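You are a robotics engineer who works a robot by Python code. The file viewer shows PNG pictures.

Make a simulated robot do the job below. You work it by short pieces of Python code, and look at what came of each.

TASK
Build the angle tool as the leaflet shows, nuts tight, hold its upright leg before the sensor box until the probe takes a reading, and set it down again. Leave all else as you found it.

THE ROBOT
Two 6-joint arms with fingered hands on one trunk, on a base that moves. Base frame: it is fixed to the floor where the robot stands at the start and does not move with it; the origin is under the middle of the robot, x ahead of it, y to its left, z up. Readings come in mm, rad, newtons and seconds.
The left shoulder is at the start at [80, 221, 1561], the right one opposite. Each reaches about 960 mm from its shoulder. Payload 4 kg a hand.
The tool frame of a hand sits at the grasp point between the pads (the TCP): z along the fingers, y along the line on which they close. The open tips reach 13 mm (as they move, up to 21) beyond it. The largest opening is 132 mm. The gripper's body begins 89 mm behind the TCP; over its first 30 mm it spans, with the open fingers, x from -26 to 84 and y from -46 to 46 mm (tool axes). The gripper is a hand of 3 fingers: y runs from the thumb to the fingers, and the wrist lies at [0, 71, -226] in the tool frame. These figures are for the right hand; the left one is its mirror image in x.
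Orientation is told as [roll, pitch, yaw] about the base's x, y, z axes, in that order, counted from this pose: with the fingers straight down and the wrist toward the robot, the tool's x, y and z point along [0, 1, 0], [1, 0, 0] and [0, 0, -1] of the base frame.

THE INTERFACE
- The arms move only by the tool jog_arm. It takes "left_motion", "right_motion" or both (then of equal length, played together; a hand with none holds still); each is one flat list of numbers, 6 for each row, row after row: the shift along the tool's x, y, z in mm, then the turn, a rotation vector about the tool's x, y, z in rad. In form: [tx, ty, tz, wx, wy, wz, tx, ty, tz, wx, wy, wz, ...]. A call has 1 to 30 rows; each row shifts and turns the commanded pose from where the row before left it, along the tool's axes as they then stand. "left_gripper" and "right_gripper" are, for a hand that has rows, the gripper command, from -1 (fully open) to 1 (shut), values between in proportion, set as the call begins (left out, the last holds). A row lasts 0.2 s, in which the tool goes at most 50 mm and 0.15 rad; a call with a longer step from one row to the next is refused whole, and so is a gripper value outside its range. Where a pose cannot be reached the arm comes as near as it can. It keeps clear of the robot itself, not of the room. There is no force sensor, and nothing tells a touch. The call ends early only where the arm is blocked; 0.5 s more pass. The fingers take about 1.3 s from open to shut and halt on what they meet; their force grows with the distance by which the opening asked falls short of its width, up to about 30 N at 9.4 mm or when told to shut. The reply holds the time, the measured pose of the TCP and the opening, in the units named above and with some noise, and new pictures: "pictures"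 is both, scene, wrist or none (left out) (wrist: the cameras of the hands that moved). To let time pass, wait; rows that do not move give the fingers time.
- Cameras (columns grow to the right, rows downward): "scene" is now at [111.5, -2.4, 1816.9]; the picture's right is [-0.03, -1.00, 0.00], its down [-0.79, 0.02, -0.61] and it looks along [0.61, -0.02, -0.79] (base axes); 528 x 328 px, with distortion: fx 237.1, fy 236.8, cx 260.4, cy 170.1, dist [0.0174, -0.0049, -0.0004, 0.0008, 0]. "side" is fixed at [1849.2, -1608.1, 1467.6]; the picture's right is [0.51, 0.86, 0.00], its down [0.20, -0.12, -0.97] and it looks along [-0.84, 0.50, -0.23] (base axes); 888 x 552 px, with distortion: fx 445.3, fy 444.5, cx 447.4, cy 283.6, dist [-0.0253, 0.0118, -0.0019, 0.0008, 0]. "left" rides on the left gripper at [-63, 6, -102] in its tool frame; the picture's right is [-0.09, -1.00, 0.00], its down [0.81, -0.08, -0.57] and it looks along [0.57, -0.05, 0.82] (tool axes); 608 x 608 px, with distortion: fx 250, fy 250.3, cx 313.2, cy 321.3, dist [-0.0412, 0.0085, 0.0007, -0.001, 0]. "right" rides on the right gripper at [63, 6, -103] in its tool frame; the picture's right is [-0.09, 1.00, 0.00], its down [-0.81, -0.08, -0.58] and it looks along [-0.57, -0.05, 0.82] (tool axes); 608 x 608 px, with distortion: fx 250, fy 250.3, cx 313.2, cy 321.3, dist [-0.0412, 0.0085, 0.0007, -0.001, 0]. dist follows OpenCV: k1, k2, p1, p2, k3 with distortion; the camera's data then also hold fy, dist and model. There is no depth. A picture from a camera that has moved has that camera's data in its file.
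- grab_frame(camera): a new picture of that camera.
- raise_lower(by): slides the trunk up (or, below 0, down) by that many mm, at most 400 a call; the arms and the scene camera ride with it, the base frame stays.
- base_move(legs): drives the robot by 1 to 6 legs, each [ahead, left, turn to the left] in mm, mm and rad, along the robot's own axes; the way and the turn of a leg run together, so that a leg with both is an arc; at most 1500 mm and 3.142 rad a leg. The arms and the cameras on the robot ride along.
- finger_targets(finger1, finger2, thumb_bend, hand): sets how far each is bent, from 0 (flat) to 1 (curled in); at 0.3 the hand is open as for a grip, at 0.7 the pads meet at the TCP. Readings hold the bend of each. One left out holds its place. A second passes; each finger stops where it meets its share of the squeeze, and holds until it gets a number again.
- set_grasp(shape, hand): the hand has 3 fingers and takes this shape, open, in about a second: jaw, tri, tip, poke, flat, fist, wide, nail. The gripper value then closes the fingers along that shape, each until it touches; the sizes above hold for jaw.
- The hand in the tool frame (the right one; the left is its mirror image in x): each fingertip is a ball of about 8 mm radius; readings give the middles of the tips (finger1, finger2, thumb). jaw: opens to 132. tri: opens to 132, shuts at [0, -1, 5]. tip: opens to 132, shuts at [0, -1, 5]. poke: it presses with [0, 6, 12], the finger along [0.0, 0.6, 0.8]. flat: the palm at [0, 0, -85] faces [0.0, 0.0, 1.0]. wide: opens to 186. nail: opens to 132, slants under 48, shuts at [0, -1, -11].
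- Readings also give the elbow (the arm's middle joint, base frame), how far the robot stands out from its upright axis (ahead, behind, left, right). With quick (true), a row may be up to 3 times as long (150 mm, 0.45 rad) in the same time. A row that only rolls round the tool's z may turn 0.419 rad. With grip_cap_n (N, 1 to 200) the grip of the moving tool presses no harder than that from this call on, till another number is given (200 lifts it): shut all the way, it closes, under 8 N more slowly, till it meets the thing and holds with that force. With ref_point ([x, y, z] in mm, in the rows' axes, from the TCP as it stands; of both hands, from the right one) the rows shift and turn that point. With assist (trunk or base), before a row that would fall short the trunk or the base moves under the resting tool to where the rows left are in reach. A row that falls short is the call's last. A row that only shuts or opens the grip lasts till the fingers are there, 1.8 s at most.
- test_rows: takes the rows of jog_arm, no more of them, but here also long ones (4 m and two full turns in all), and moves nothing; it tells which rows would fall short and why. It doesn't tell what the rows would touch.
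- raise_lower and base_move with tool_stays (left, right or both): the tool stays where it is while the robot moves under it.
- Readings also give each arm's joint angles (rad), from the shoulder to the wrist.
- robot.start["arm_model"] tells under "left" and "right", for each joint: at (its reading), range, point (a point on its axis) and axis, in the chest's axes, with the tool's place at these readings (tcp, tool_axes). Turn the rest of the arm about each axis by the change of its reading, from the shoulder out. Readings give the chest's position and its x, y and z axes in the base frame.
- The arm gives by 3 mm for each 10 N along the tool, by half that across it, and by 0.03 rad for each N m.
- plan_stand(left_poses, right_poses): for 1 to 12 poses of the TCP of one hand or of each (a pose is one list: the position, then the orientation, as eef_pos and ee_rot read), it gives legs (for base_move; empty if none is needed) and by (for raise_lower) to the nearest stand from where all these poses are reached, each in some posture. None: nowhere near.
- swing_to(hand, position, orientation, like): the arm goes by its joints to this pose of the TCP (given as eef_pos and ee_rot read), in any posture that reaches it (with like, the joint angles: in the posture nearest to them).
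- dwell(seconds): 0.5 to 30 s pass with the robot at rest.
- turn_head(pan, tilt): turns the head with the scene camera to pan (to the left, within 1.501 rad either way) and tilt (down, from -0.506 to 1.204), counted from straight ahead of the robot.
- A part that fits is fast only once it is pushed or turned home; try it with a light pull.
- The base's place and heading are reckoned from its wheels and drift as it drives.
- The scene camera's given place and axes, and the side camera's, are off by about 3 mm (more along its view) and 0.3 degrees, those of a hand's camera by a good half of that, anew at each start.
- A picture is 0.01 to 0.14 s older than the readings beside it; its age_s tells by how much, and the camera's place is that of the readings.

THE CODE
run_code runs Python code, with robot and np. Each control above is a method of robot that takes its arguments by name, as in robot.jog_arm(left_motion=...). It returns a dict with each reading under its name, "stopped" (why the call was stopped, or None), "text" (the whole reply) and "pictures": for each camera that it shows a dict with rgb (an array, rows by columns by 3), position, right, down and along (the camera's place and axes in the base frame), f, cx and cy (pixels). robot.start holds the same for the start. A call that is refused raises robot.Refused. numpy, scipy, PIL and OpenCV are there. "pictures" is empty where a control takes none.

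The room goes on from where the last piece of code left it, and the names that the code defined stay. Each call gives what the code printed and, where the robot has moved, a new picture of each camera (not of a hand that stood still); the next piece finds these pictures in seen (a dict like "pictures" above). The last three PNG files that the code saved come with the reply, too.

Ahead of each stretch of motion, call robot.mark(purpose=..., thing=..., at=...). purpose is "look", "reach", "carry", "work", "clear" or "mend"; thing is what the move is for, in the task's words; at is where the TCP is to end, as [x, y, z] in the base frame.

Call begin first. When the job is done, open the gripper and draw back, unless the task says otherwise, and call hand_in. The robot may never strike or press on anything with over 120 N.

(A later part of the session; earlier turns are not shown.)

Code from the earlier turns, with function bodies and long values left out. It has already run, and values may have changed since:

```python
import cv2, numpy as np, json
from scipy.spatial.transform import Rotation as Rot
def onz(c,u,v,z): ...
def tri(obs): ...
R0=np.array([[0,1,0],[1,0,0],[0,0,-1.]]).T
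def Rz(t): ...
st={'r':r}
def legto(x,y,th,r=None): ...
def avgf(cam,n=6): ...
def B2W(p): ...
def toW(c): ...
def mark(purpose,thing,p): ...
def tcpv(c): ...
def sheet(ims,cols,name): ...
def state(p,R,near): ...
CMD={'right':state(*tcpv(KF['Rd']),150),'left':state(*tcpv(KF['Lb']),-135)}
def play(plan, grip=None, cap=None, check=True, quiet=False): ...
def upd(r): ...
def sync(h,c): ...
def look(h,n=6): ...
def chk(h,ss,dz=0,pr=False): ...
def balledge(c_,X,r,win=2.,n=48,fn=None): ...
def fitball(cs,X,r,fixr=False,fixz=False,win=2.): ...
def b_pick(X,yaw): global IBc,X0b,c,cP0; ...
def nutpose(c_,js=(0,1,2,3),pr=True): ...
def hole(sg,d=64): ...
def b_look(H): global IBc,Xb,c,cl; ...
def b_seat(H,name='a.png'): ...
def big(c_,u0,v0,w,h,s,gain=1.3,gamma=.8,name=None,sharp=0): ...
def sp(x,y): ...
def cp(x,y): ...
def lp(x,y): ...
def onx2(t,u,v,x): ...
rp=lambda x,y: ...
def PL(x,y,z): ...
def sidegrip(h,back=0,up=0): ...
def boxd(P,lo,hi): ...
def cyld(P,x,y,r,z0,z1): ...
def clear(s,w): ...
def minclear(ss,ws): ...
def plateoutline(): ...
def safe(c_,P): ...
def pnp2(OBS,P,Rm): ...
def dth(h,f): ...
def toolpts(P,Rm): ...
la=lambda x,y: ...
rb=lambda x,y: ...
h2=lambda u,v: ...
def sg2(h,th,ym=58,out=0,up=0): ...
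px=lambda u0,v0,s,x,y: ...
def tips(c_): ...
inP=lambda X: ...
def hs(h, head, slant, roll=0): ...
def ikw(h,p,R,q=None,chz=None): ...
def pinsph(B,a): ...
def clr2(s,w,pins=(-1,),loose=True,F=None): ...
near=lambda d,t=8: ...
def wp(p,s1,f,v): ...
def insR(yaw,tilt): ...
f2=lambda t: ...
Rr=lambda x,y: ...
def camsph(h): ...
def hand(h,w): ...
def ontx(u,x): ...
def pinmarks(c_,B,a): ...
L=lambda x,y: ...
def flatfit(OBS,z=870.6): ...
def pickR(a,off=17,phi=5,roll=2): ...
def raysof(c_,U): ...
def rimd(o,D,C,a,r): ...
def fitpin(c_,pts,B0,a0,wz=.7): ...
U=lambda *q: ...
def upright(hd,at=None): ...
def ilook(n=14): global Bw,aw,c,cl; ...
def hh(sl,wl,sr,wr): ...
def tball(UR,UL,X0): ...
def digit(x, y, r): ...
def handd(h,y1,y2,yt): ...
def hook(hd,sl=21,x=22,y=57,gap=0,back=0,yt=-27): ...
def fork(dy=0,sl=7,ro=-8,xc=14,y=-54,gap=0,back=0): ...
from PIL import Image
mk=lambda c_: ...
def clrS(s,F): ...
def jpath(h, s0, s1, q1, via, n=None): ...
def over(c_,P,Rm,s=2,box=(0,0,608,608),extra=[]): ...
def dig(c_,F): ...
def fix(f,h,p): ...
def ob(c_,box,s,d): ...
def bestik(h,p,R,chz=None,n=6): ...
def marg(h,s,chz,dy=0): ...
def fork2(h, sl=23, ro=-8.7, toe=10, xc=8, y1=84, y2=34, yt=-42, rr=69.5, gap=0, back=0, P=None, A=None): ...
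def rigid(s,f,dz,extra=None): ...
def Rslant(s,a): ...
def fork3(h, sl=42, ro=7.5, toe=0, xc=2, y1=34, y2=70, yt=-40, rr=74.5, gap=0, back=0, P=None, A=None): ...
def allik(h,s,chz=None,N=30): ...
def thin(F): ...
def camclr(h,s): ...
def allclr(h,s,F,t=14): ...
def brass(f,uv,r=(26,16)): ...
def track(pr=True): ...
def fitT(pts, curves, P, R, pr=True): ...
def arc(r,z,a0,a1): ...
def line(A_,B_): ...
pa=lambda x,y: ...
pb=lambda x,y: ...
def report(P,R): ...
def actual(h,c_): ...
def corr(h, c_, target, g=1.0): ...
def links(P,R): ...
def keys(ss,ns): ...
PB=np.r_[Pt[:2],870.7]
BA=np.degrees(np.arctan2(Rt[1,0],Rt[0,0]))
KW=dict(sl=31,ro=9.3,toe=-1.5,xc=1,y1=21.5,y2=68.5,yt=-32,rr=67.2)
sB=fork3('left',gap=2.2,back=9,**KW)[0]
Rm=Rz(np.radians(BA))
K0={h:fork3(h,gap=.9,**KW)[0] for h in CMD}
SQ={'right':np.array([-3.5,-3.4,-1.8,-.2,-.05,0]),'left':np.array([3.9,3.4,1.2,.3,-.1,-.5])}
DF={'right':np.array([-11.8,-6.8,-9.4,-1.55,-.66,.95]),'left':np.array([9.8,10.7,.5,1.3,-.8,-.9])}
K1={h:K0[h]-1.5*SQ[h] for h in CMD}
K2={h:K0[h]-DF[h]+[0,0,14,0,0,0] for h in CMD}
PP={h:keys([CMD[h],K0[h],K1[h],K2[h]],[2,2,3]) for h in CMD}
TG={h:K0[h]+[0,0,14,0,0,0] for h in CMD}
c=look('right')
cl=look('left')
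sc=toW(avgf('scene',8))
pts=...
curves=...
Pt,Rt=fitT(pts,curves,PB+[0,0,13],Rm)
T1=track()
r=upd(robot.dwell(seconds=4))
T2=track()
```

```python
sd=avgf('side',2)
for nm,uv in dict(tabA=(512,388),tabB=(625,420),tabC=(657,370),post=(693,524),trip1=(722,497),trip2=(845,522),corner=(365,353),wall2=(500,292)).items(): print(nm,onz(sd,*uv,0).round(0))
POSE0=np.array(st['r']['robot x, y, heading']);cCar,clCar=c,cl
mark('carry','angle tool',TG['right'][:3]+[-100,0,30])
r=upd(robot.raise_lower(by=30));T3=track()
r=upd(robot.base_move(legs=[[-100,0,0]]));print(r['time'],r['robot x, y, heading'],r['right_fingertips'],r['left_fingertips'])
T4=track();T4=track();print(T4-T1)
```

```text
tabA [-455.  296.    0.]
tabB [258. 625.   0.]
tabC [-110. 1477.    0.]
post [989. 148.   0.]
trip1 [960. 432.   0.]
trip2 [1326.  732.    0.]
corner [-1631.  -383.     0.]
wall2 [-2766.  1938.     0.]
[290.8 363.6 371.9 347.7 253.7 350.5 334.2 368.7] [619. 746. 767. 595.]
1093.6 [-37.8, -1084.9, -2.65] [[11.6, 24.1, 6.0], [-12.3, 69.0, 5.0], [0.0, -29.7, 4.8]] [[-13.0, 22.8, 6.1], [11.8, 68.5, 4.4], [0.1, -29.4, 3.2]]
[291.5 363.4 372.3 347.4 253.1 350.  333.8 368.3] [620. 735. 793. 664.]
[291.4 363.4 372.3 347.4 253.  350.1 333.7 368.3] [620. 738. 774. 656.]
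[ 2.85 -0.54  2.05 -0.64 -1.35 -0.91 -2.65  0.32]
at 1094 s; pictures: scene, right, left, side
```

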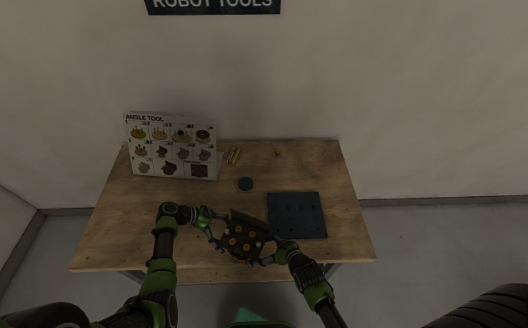

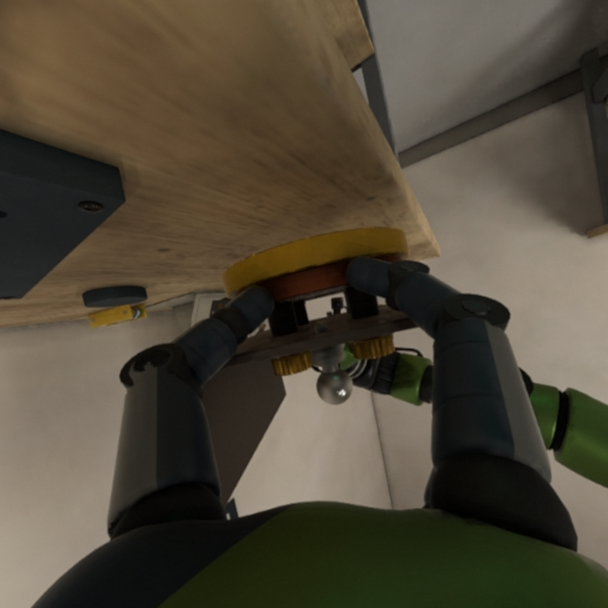

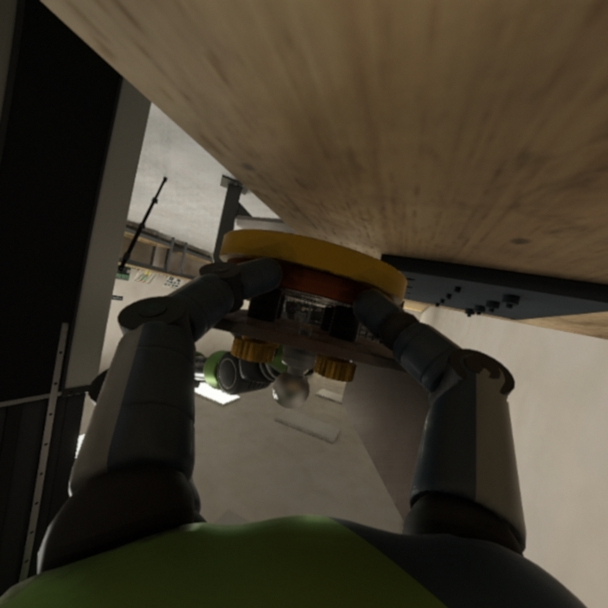

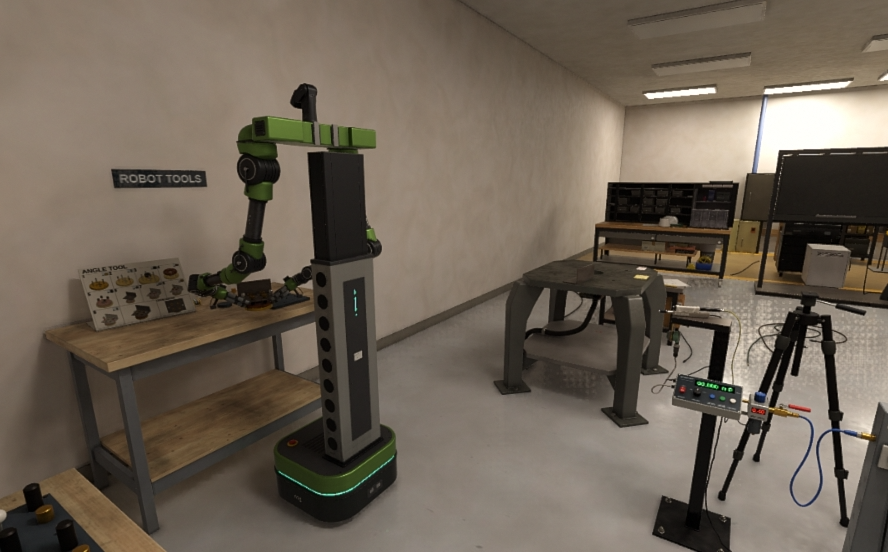

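```python
for i in range(4):
    r=upd(robot.dwell(seconds=2));T=track(False);print(r['time'],(T-T1).round(1),[[t[1] for t in r[h+'_fingertips']] for h in ('right','left')])
```

```text
1095.9 [ 3.2 -0.6  2.3 -0.6 -1.5 -1.  -3.   0.5] [[24.1, 69.0, -29.7], [22.8, 68.5, -29.4]]
1097.9 [ 3.1 -0.6  2.3 -0.7 -1.6 -1.1 -3.1  0.2] [[24.1, 69.0, -29.7], [22.8, 68.5, -29.4]]
1099.9 [ 3.2 -0.6  2.3 -0.7 -1.8 -1.2 -3.2  0.4] [[24.1, 69.0, -29.7], [24.6, 68.5, -29.4]]
1101.9 [ 3.2 -0.7  2.2 -0.8 -1.8 -1.3 -3.3  0.2] [[24.1, 69.0, -29.7], [24.6, 68.5, -29.4]]
at 1102 s; pictures: scene, side
```

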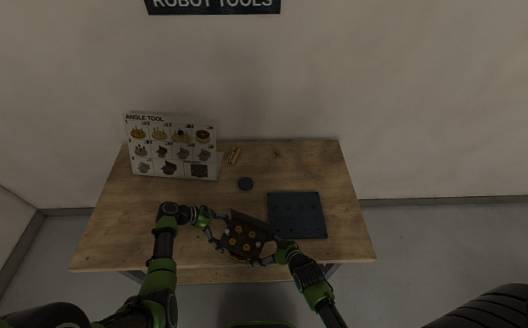

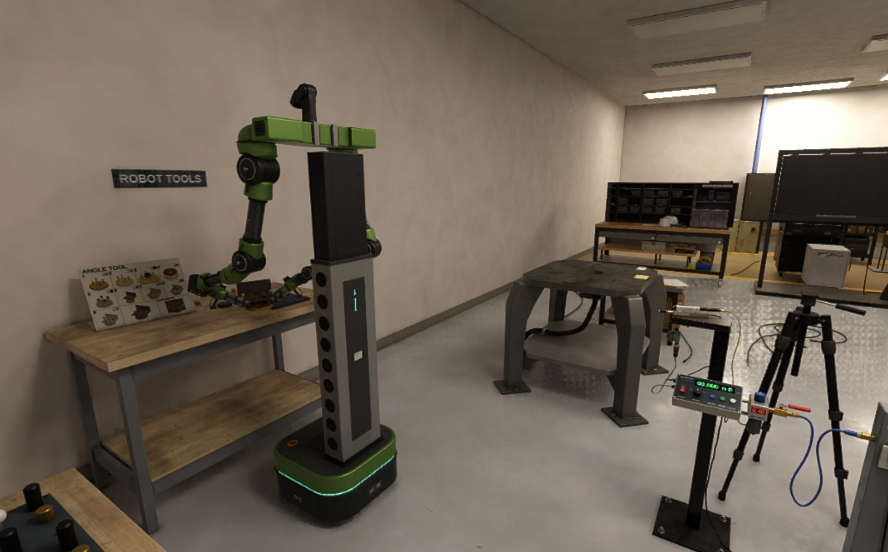

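```python
TH_S=np.radians(43+24.6);LEGC=np.array([505.,20.7]);U43=np.array([np.cos(np.radians(43)),np.sin(np.radians(43))])
def stand(gap,tip=np.array([800,10.])): return np.r_[tip-Rz(TH_S)[:2,:2]@LEGC-gap*U43,TH_S]
def after(p,leg,t=1.):
    a,l,w=np.array(leg)*t;V=np.eye(2) if abs(w)<1e-6 else np.array([[np.sin(w)/w,-(1-np.cos(w))/w],[(1-np.cos(w))/w,np.sin(w)/w]])
    return np.r_[p[:2]+Rz(p[2])[:2,:2]@V@[a,l],p[2]+w]
p0=np.array(st['r']['robot x, y, heading']);L1=[-160,0,-.15];p1=after(p0,L1);L2=legto(*stand(200),r={'robot x, y, heading':p1});print(L2,stand(200))
for p,L in ((p0,L1),(p1,L2)):
    for t in np.linspace(0,1,6):
        q=after(p,L,t);tl=q[:2]+Rz(q[2])[:2,:2]@LEGC;print(q.round(2),'W x of base',B2W(np.r_[q[:2],0])[0].round(0),'leg',tl.round(0),'to probe',np.linalg.norm(tl-[800,10]).round(0))
```

```text
[59.27575839751113, -703.8383731944665, -2.3033427328314193] [ 480.43 -601.18    1.18]
[  -37.7  -1084.8     -2.65] W x of base -20.0 leg [ -473. -1341.] to probe 1857.0
[   -9.27 -1070.12    -2.68] W x of base -51.0 leg [ -452. -1314.] to probe 1822.0
[   19.59 -1056.3     -2.71] W x of base -83.0 leg [ -430. -1286.] to probe 1787.0
[   48.86 -1043.35    -2.74] W x of base -115.0 leg [ -408. -1260.] to probe 1753.0
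[   78.49 -1031.29    -2.77] W x of base -147.0 leg [ -385. -1234.] to probe 1718.0
[  108.48 -1020.12    -2.8 ] W x of base -179.0 leg [ -360. -1209.] to probe 1683.0
[  108.48 -1020.12    -2.8 ] W x of base -179.0 leg [ -360. -1209.] to probe 1683.0
[  81.31 -882.76   -3.26] W x of base -220.0 leg [-423. -843.] to probe 1491.0
[ 118.03 -747.64   -3.72] W x of base -317.0 leg [-316. -488.] to probe 1222.0
[ 211.   -642.93   -4.18] W x of base -449.0 leg [ -62. -218.] to probe 892.0
[ 340.82 -590.47   -4.64] W x of base -588.0 leg [285. -88.] to probe 524.0
[ 480.43 -601.18   -5.1 ] W x of base -705.0 leg [ 654. -126.] to probe 200.0
at 1102 s; pictures: none, as the robot has not moved
```

```python
def markB(purpose,thing,p): robot.mark(purpose=purpose,thing=thing,at=[float(x) for x in p])
def tcp_at(pose,z=None):
    r=st['r'];p0=np.array(r['robot x, y, heading']);e=np.array(r['right_eef_pos']);return np.r_[pose[:2]+Rz(pose[2]-p0[2])[:2,:2]@(e[:2]-p0[:2]),e[2] if z is None else z]
markB('carry','angle tool',tcp_at(stand(200)))
r=upd(robot.base_move(legs=[L1,L2]));print(r['time'],r['robot x, y, heading'],r['right_fingertips'],r['left_fingertips'])
T=track();T=track();print((T-T1).round(1))
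sc=avgf('scene',8);big(sc,140,60,300,260,5,gain=1.5,name='a.png')
sd=avgf('side',6);big(sd,520,230,280,210,5,gain=1.2,name='b.png');
```

```text
['cut short: leg 2']
1128.6 [481.4, -600.8, 1.277] [[12.1, 23.6, 5.8], [-12.3, 69.0, 5.0], [0.2, -29.1, 5.2]] [[-11.6, 24.8, 7.0], [11.8, 68.5, 4.4], [-0.3, -28.2, 3.0]]
[291.5 363.6 373.3 347.5 252.4 350.3 334.1 368.6] [558. 708. 799. 660.]
[291.5 363.6 373.3 347.5 252.3 350.3 334.1 368.6] [551. 704. 792. 662.]
[ 2.9 -0.4  3.  -0.5 -2.  -0.7 -2.2  0.6]
at 1129 s; pictures: scene, right, left, side, a.png, b.png
```

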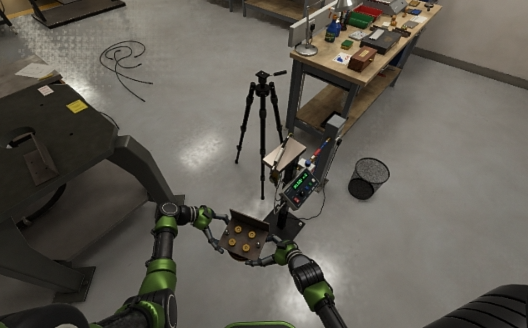

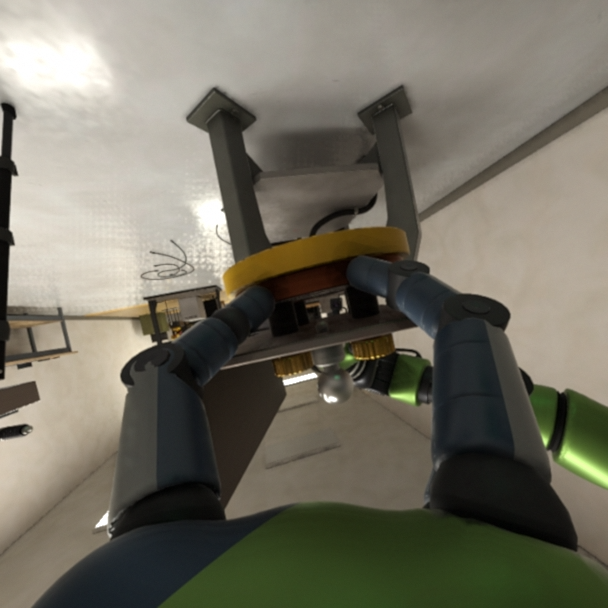

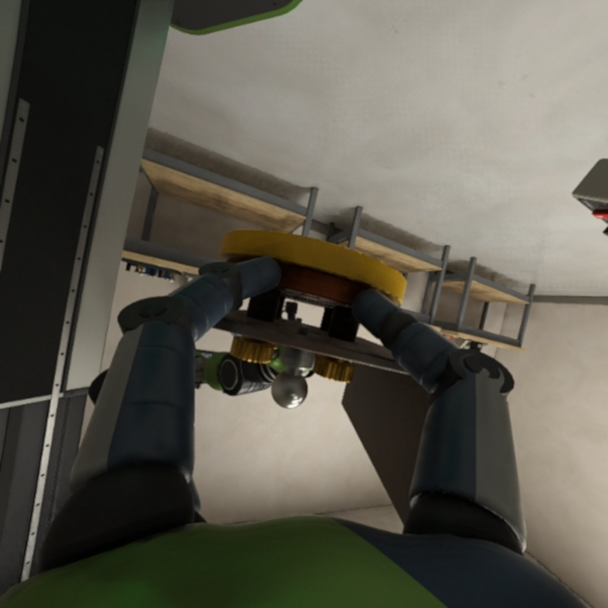

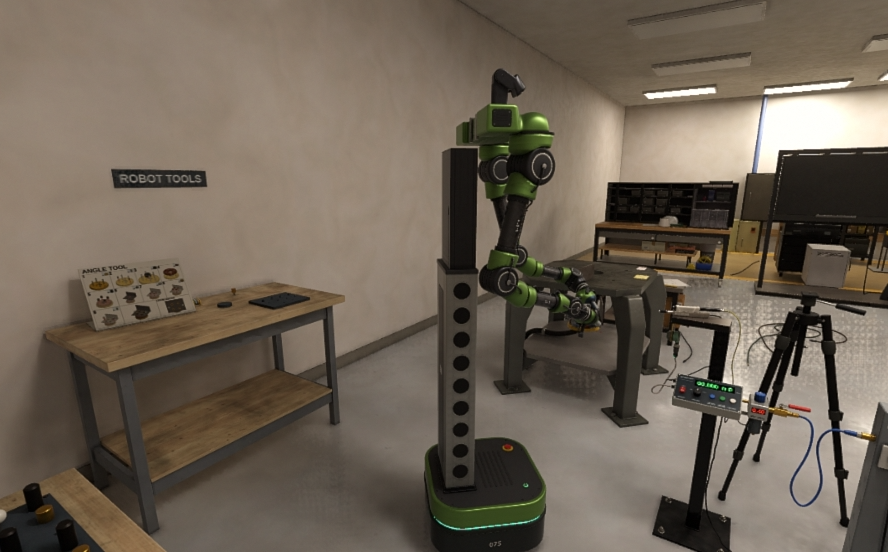

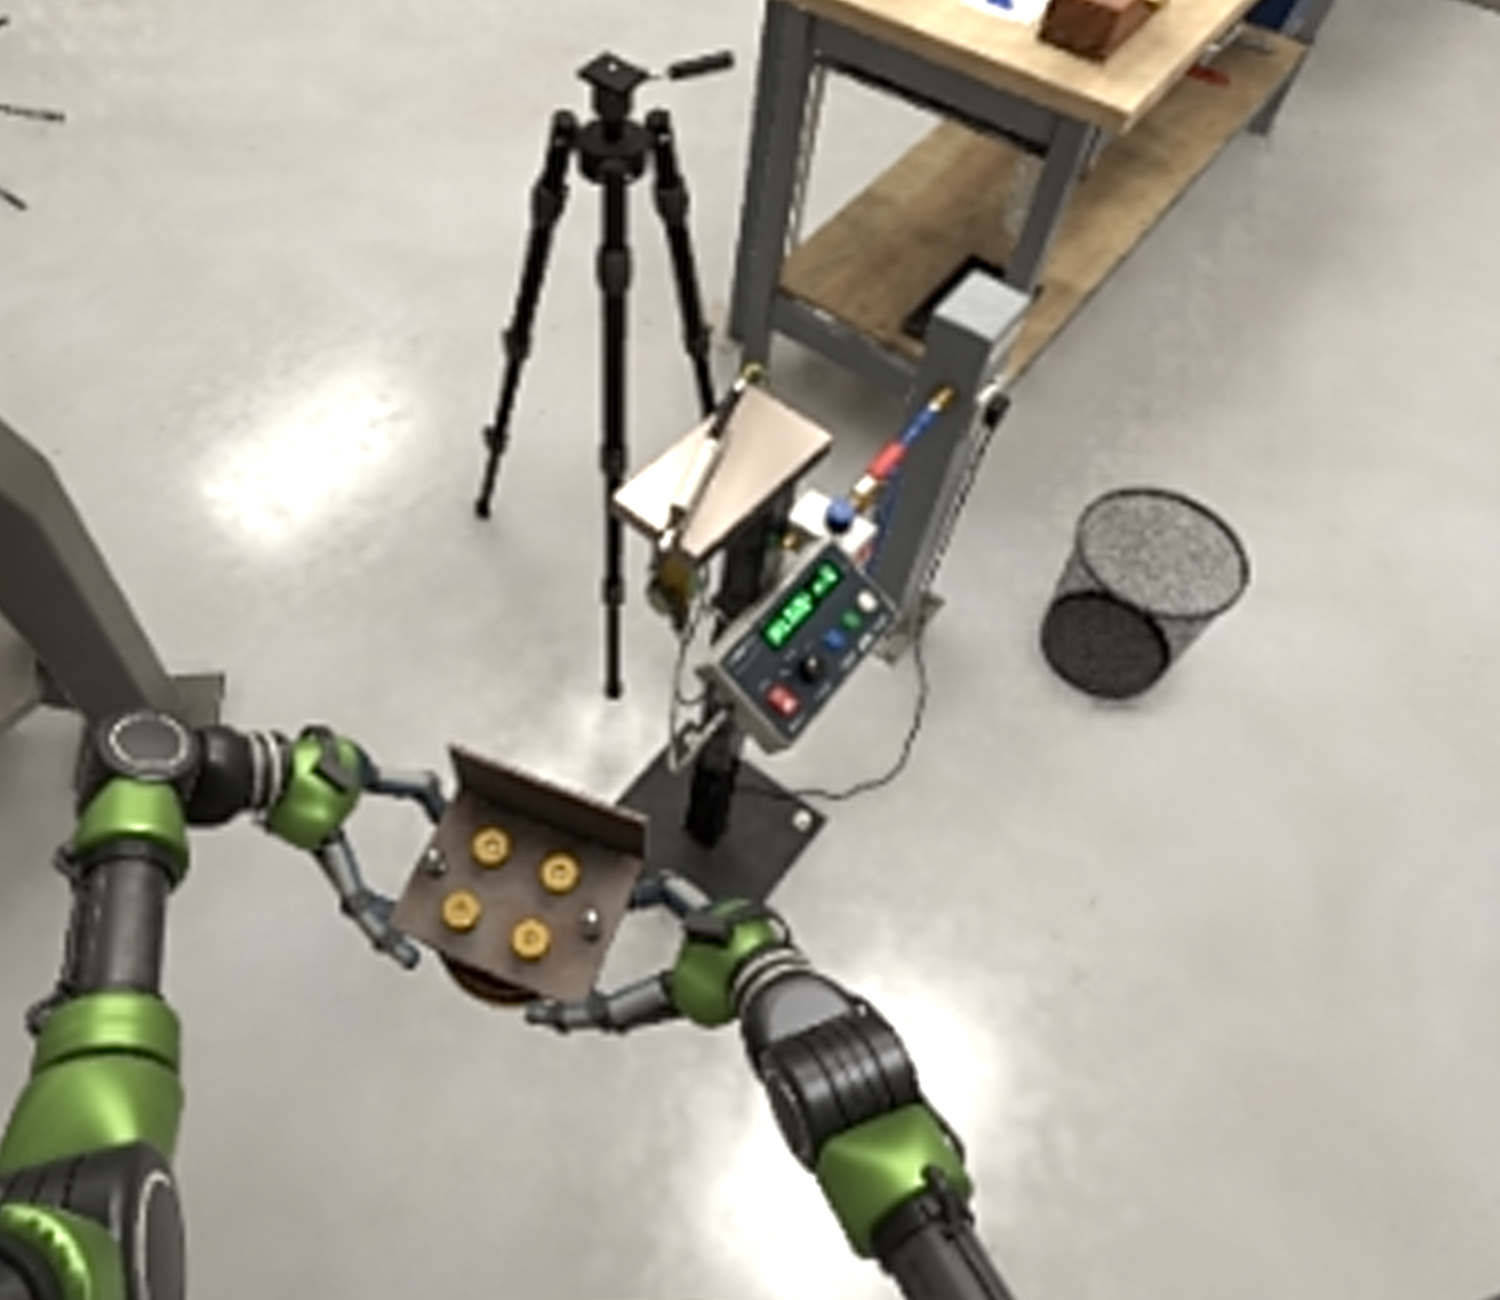

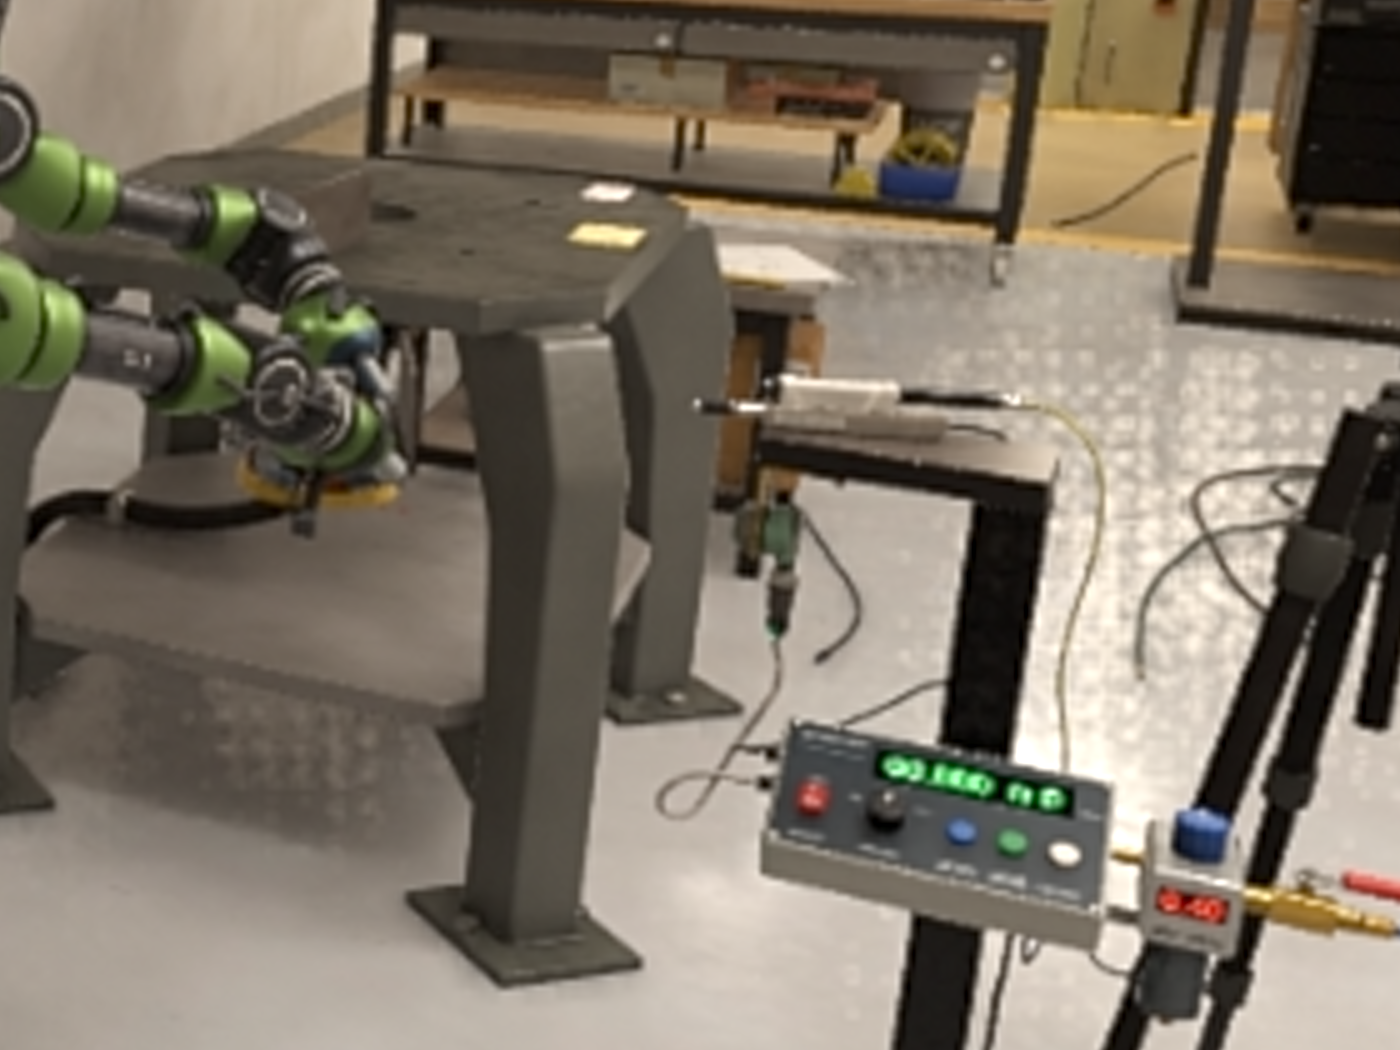

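```python
print(r['text'])
sc=avgf('scene',24);cr=avgf('right',12);sd=avgf('side',16);cll=avgf('left',8)
big(sc,250,125,80,95,14,gain=1.1,gamma=.9,name='a.png',sharp=.8)
big(cr,0,340,90,130,11,gain=1.3,name='b.png',sharp=.5)
big(sd,650,295,95,75,16,gain=1.25,name='c.png',sharp=.8);
```

```text
time: 1128.6
left_eef_pos: [511.6, -118.3, 893.9]
left_ee_rot: [1.003, -0.134, -2.263]
left_grip_width: 38.6
left_shape: fingers
left_bend: [0.6, 0.33, 0.57]
left_fingertips: [[-11.6, 24.8, 7.0], [11.8, 68.5, 4.4], [-0.3, -28.2, 3.0]]
left_joint angles: [0.206, 0.161, 0.0, 1.148, 1.093, -1.332, 2.688]
left_elbow: [303.5, -363.8, 1152.3]
right_eef_pos: [607.7, -202.6, 896.6]
right_ee_rot: [-1.013, -0.118, -2.337]
right_grip_width: 39.6
right_shape: fingers
right_bend: [0.6, 0.33, 0.58]
right_fingertips: [[12.1, 23.6, 5.8], [-12.3, 69.0, 5.0], [0.2, -29.1, 5.2]]
right_joint angles: [-0.344, -0.401, 0.0, 1.693, 0.063, -0.216, -1.927]
right_elbow: [721.7, -697.2, 1150.8]
trunk travel left (down, up): [-768.0, 72.0]
robot x, y, heading: [481.4, -600.8, 1.277]
stands out: [566.0, 290.0, 370.0, 323.0]
chest position: [482.8, -594.7, 1514.6]
chest axes: [[0.2878, 0.9577, -0.0034], [-0.9577, 0.2878, -0.0007], [0.0003, 0.0035, 1.0]]
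head pan, tilt: [-0.03, 0.915]
cut short: leg 2
at 1129 s; pictures: a.png, b.png, c.png
```

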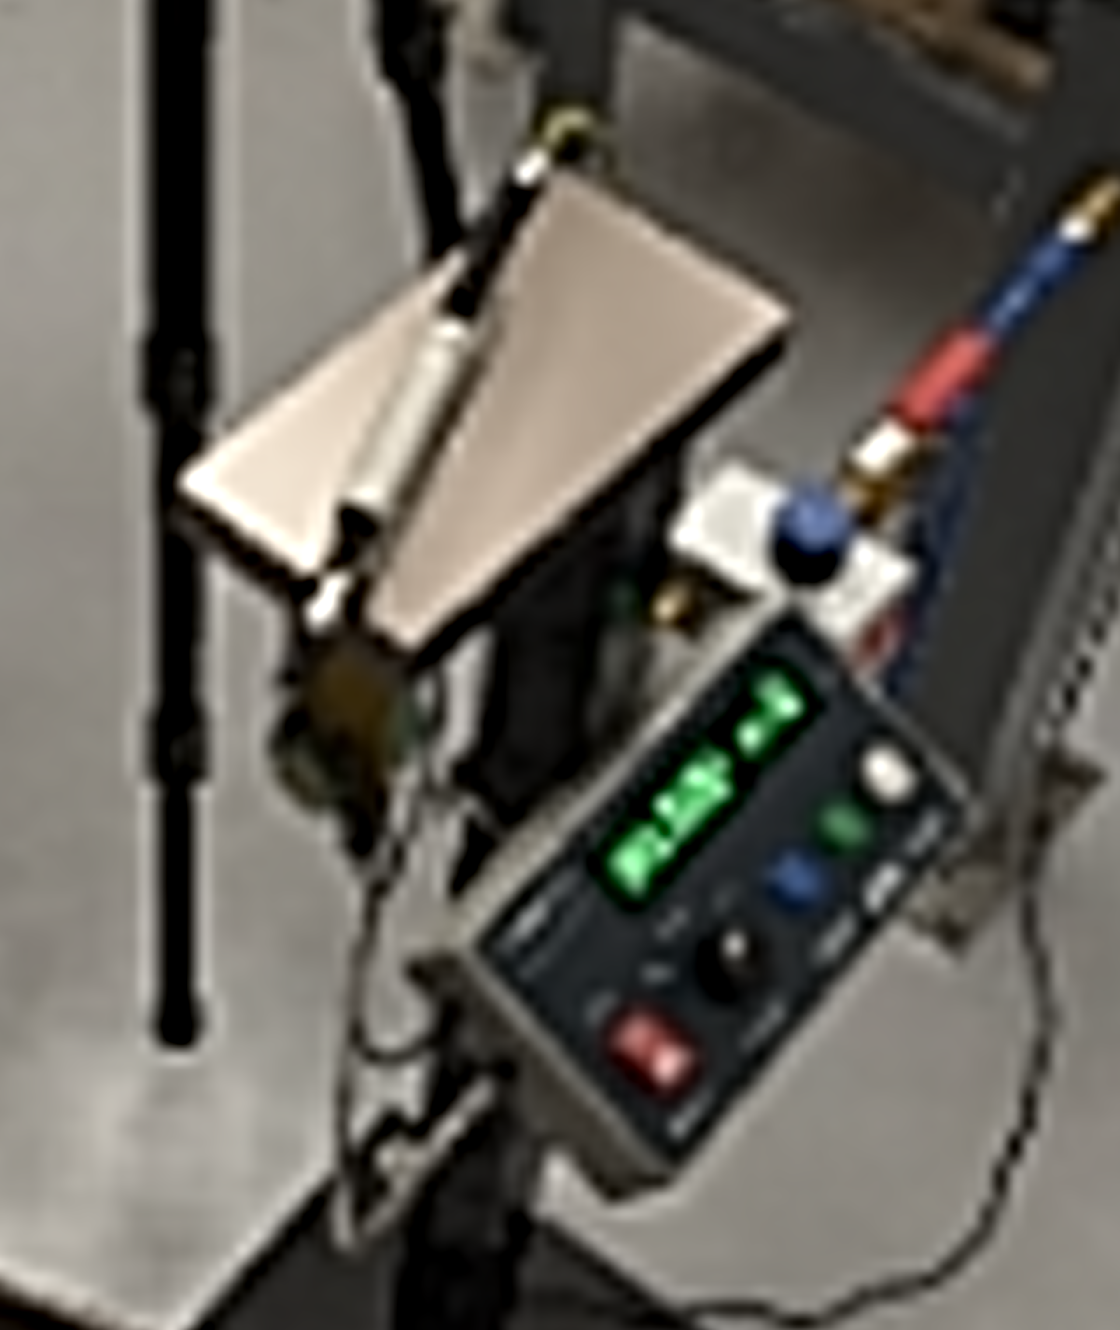

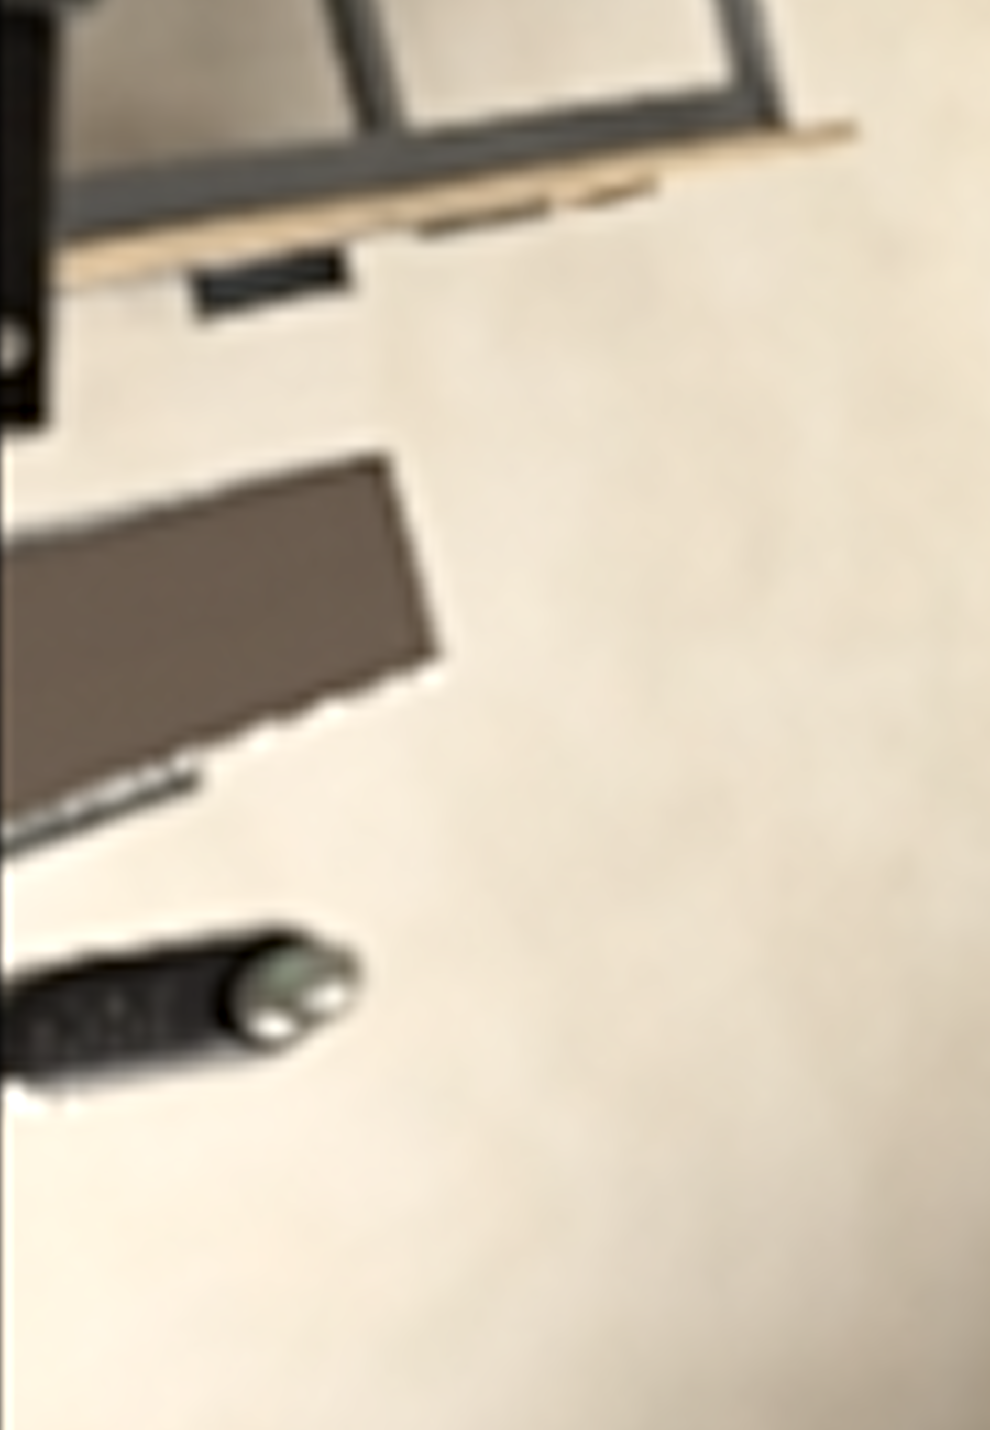

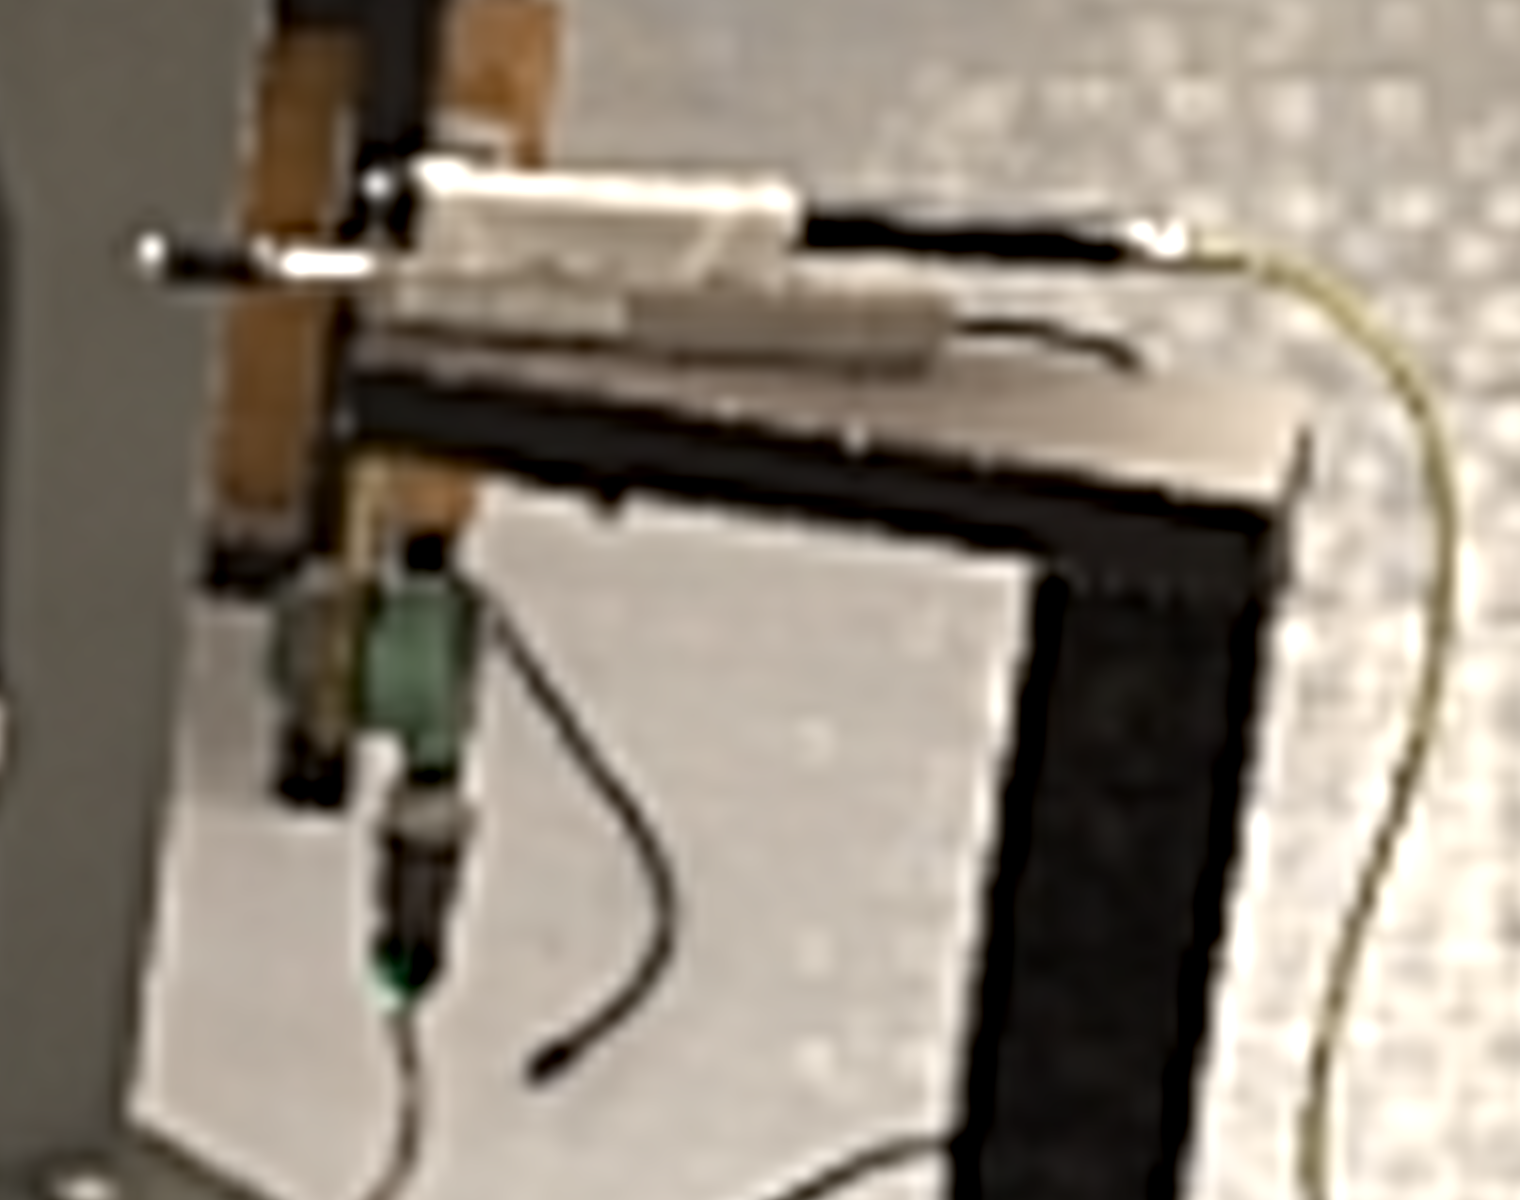

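```python
ph=lambda x,y:px(250,125,14,x,y);pr_=lambda x,y:px(0,340,11,x,y);ps_=lambda x,y:px(650,295,16,x,y)
F_={'tip':[(cr,*pr_(340,985)),(sd,*ps_(148,250)),(sc,*ph(293,668))],
 'NL top':[(cr,*pr_(442,660)),(sc,*ph(178,480))],'NR top':[(sc,*ph(410,650)),(sd,*ps_(352,365))],'FR top':[(sc,*ph(795,315)),(sd,*ps_(1280,503))],
 'cyl front':[(sc,*ph(362,500)),(sd,*ps_(420,195))],'cyl rear':[(sc,*ph(455,325)),(sd,*ps_(797,215))],'fitting':[(sc,*ph(530,168)),(sd,*ps_(1160,240))],
 'nose':[(sc,*ph(305,770)),(sd,*ps_(290,650))],'green':[(sc,*ph(385,725)),(sd,*ps_(415,660))]}
X_={}
for k,o in F_.items():
    X_[k],e_=tri(o);print(k,X_[k],e_)
print('tip head+hand',tri([F_['tip'][0],F_['tip'][2]]),'hand+side',tri(F_['tip'][:2]))
d=X_['fitting']-X_['cyl front'];print('axis',np.degrees(np.arctan2(d[1],d[0])),d)
# tool pose from the right hand
def toolnow(Rel):
    r=st['r'];p=np.array(r['right_eef_pos']);R=Rot.from_euler('xyz',r['right_ee_rot']).as_matrix()@R0;return p+R@Rel[0],R@Rel[1]
p,R=tcpv(cCar);REL=(R.T@(Pt-p)+[0,2,0],R.T@Rt);Pn,Rn=toolnow(REL);print(Pn,np.degrees(Rot.from_matrix(Rn).as_euler('ZYX')))
sheet([over(sc,Pn,Rn,8,(200,130,130,140)),over(sd,Pn,Rn,8,(550,270,80,140))],2,'a.png')
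```

```text
tip [752.71  76.24 944.99] [12.4, 14.6, 4.1]
NL top [747.81 169.26 939.57] [1.7, 1.7]
NR top [802.12 100.3  907.98] [1.5, 1.5]
FR top [986.11 198.16 905.74] [1.3, 1.3]
cyl front [795.41 133.44 948.12] [2.3, 2.3]
cyl rear [855.37 200.11 945.9 ] [0.7, 0.7]
fitting [911.41 267.09 941.85] [2.4, 2.4]
nose [778.72 125.63 817.  ] [1.1, 1.1]
green [810.48 131.1  822.93] [1.1, 1.1]
tip head+hand (array([749.35,  73.2 , 956.53]), [1.2, 1.2]) hand+side (array([753.82,  67.29, 944.09]), [13.0, 13.0])
axis 49.04216304209248 [116.   133.65  -6.27]
[ 557.69 -162.19  915.24] [49.01 -1.22 -0.65]
at 1129 s; pictures: none, as the robot has not moved
```

```python
import inspect
from PIL import Image
ps={c:robot.grab_frame(camera=c) for c in ('scene','side','right','left')}
print(ps['scene'].keys())
print(ps['scene']['text'][:1500])
```

```text
dict_keys(['stopped', 'text', 'taken', 'pictures'])
taken
at 1129 s; pictures: none, as the robot has not moved
```

```python
S=avgf('scene');D=avgf('side');Rr=avgf('right');L=avgf('left')
big(S,0,0,528,328,3,gain=1.0,gamma=.9,name='a.png');big(D,560,280,328,220,5,gain=1.1,name='b.png')
Image.fromarray(np.hstack([Rr['rgb'],L['rgb']])).save('c.png')
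print(st['r']['text'])
```

```text
time: 1128.6
left_eef_pos: [511.6, -118.3, 893.9]
left_ee_rot: [1.003, -0.134, -2.263]
left_grip_width: 38.6
left_shape: fingers
left_bend: [0.6, 0.33, 0.57]
left_fingertips: [[-11.6, 24.8, 7.0], [11.8, 68.5, 4.4], [-0.3, -28.2, 3.0]]
left_joint angles: [0.206, 0.161, 0.0, 1.148, 1.093, -1.332, 2.688]
left_elbow: [303.5, -363.8, 1152.3]
right_eef_pos: [607.7, -202.6, 896.6]
right_ee_rot: [-1.013, -0.118, -2.337]
right_grip_width: 39.6
right_shape: fingers
right_bend: [0.6, 0.33, 0.58]
right_fingertips: [[12.1, 23.6, 5.8], [-12.3, 69.0, 5.0], [0.2, -29.1, 5.2]]
right_joint angles: [-0.344, -0.401, 0.0, 1.693, 0.063, -0.216, -1.927]
right_elbow: [721.7, -697.2, 1150.8]
trunk travel left (down, up): [-768.0, 72.0]
robot x, y, heading: [481.4, -600.8, 1.277]
stands out: [566.0, 290.0, 370.0, 323.0]
chest position: [482.8, -594.7, 1514.6]
chest axes: [[0.2878, 0.9577, -0.0034], [-0.9577, 0.2878, -0.0007], [0.0003, 0.0035, 1.0]]
head pan, tilt: [-0.03, 0.915]
cut short: leg 2
at 1129 s; pictures: a.png, b.png, c.png
```

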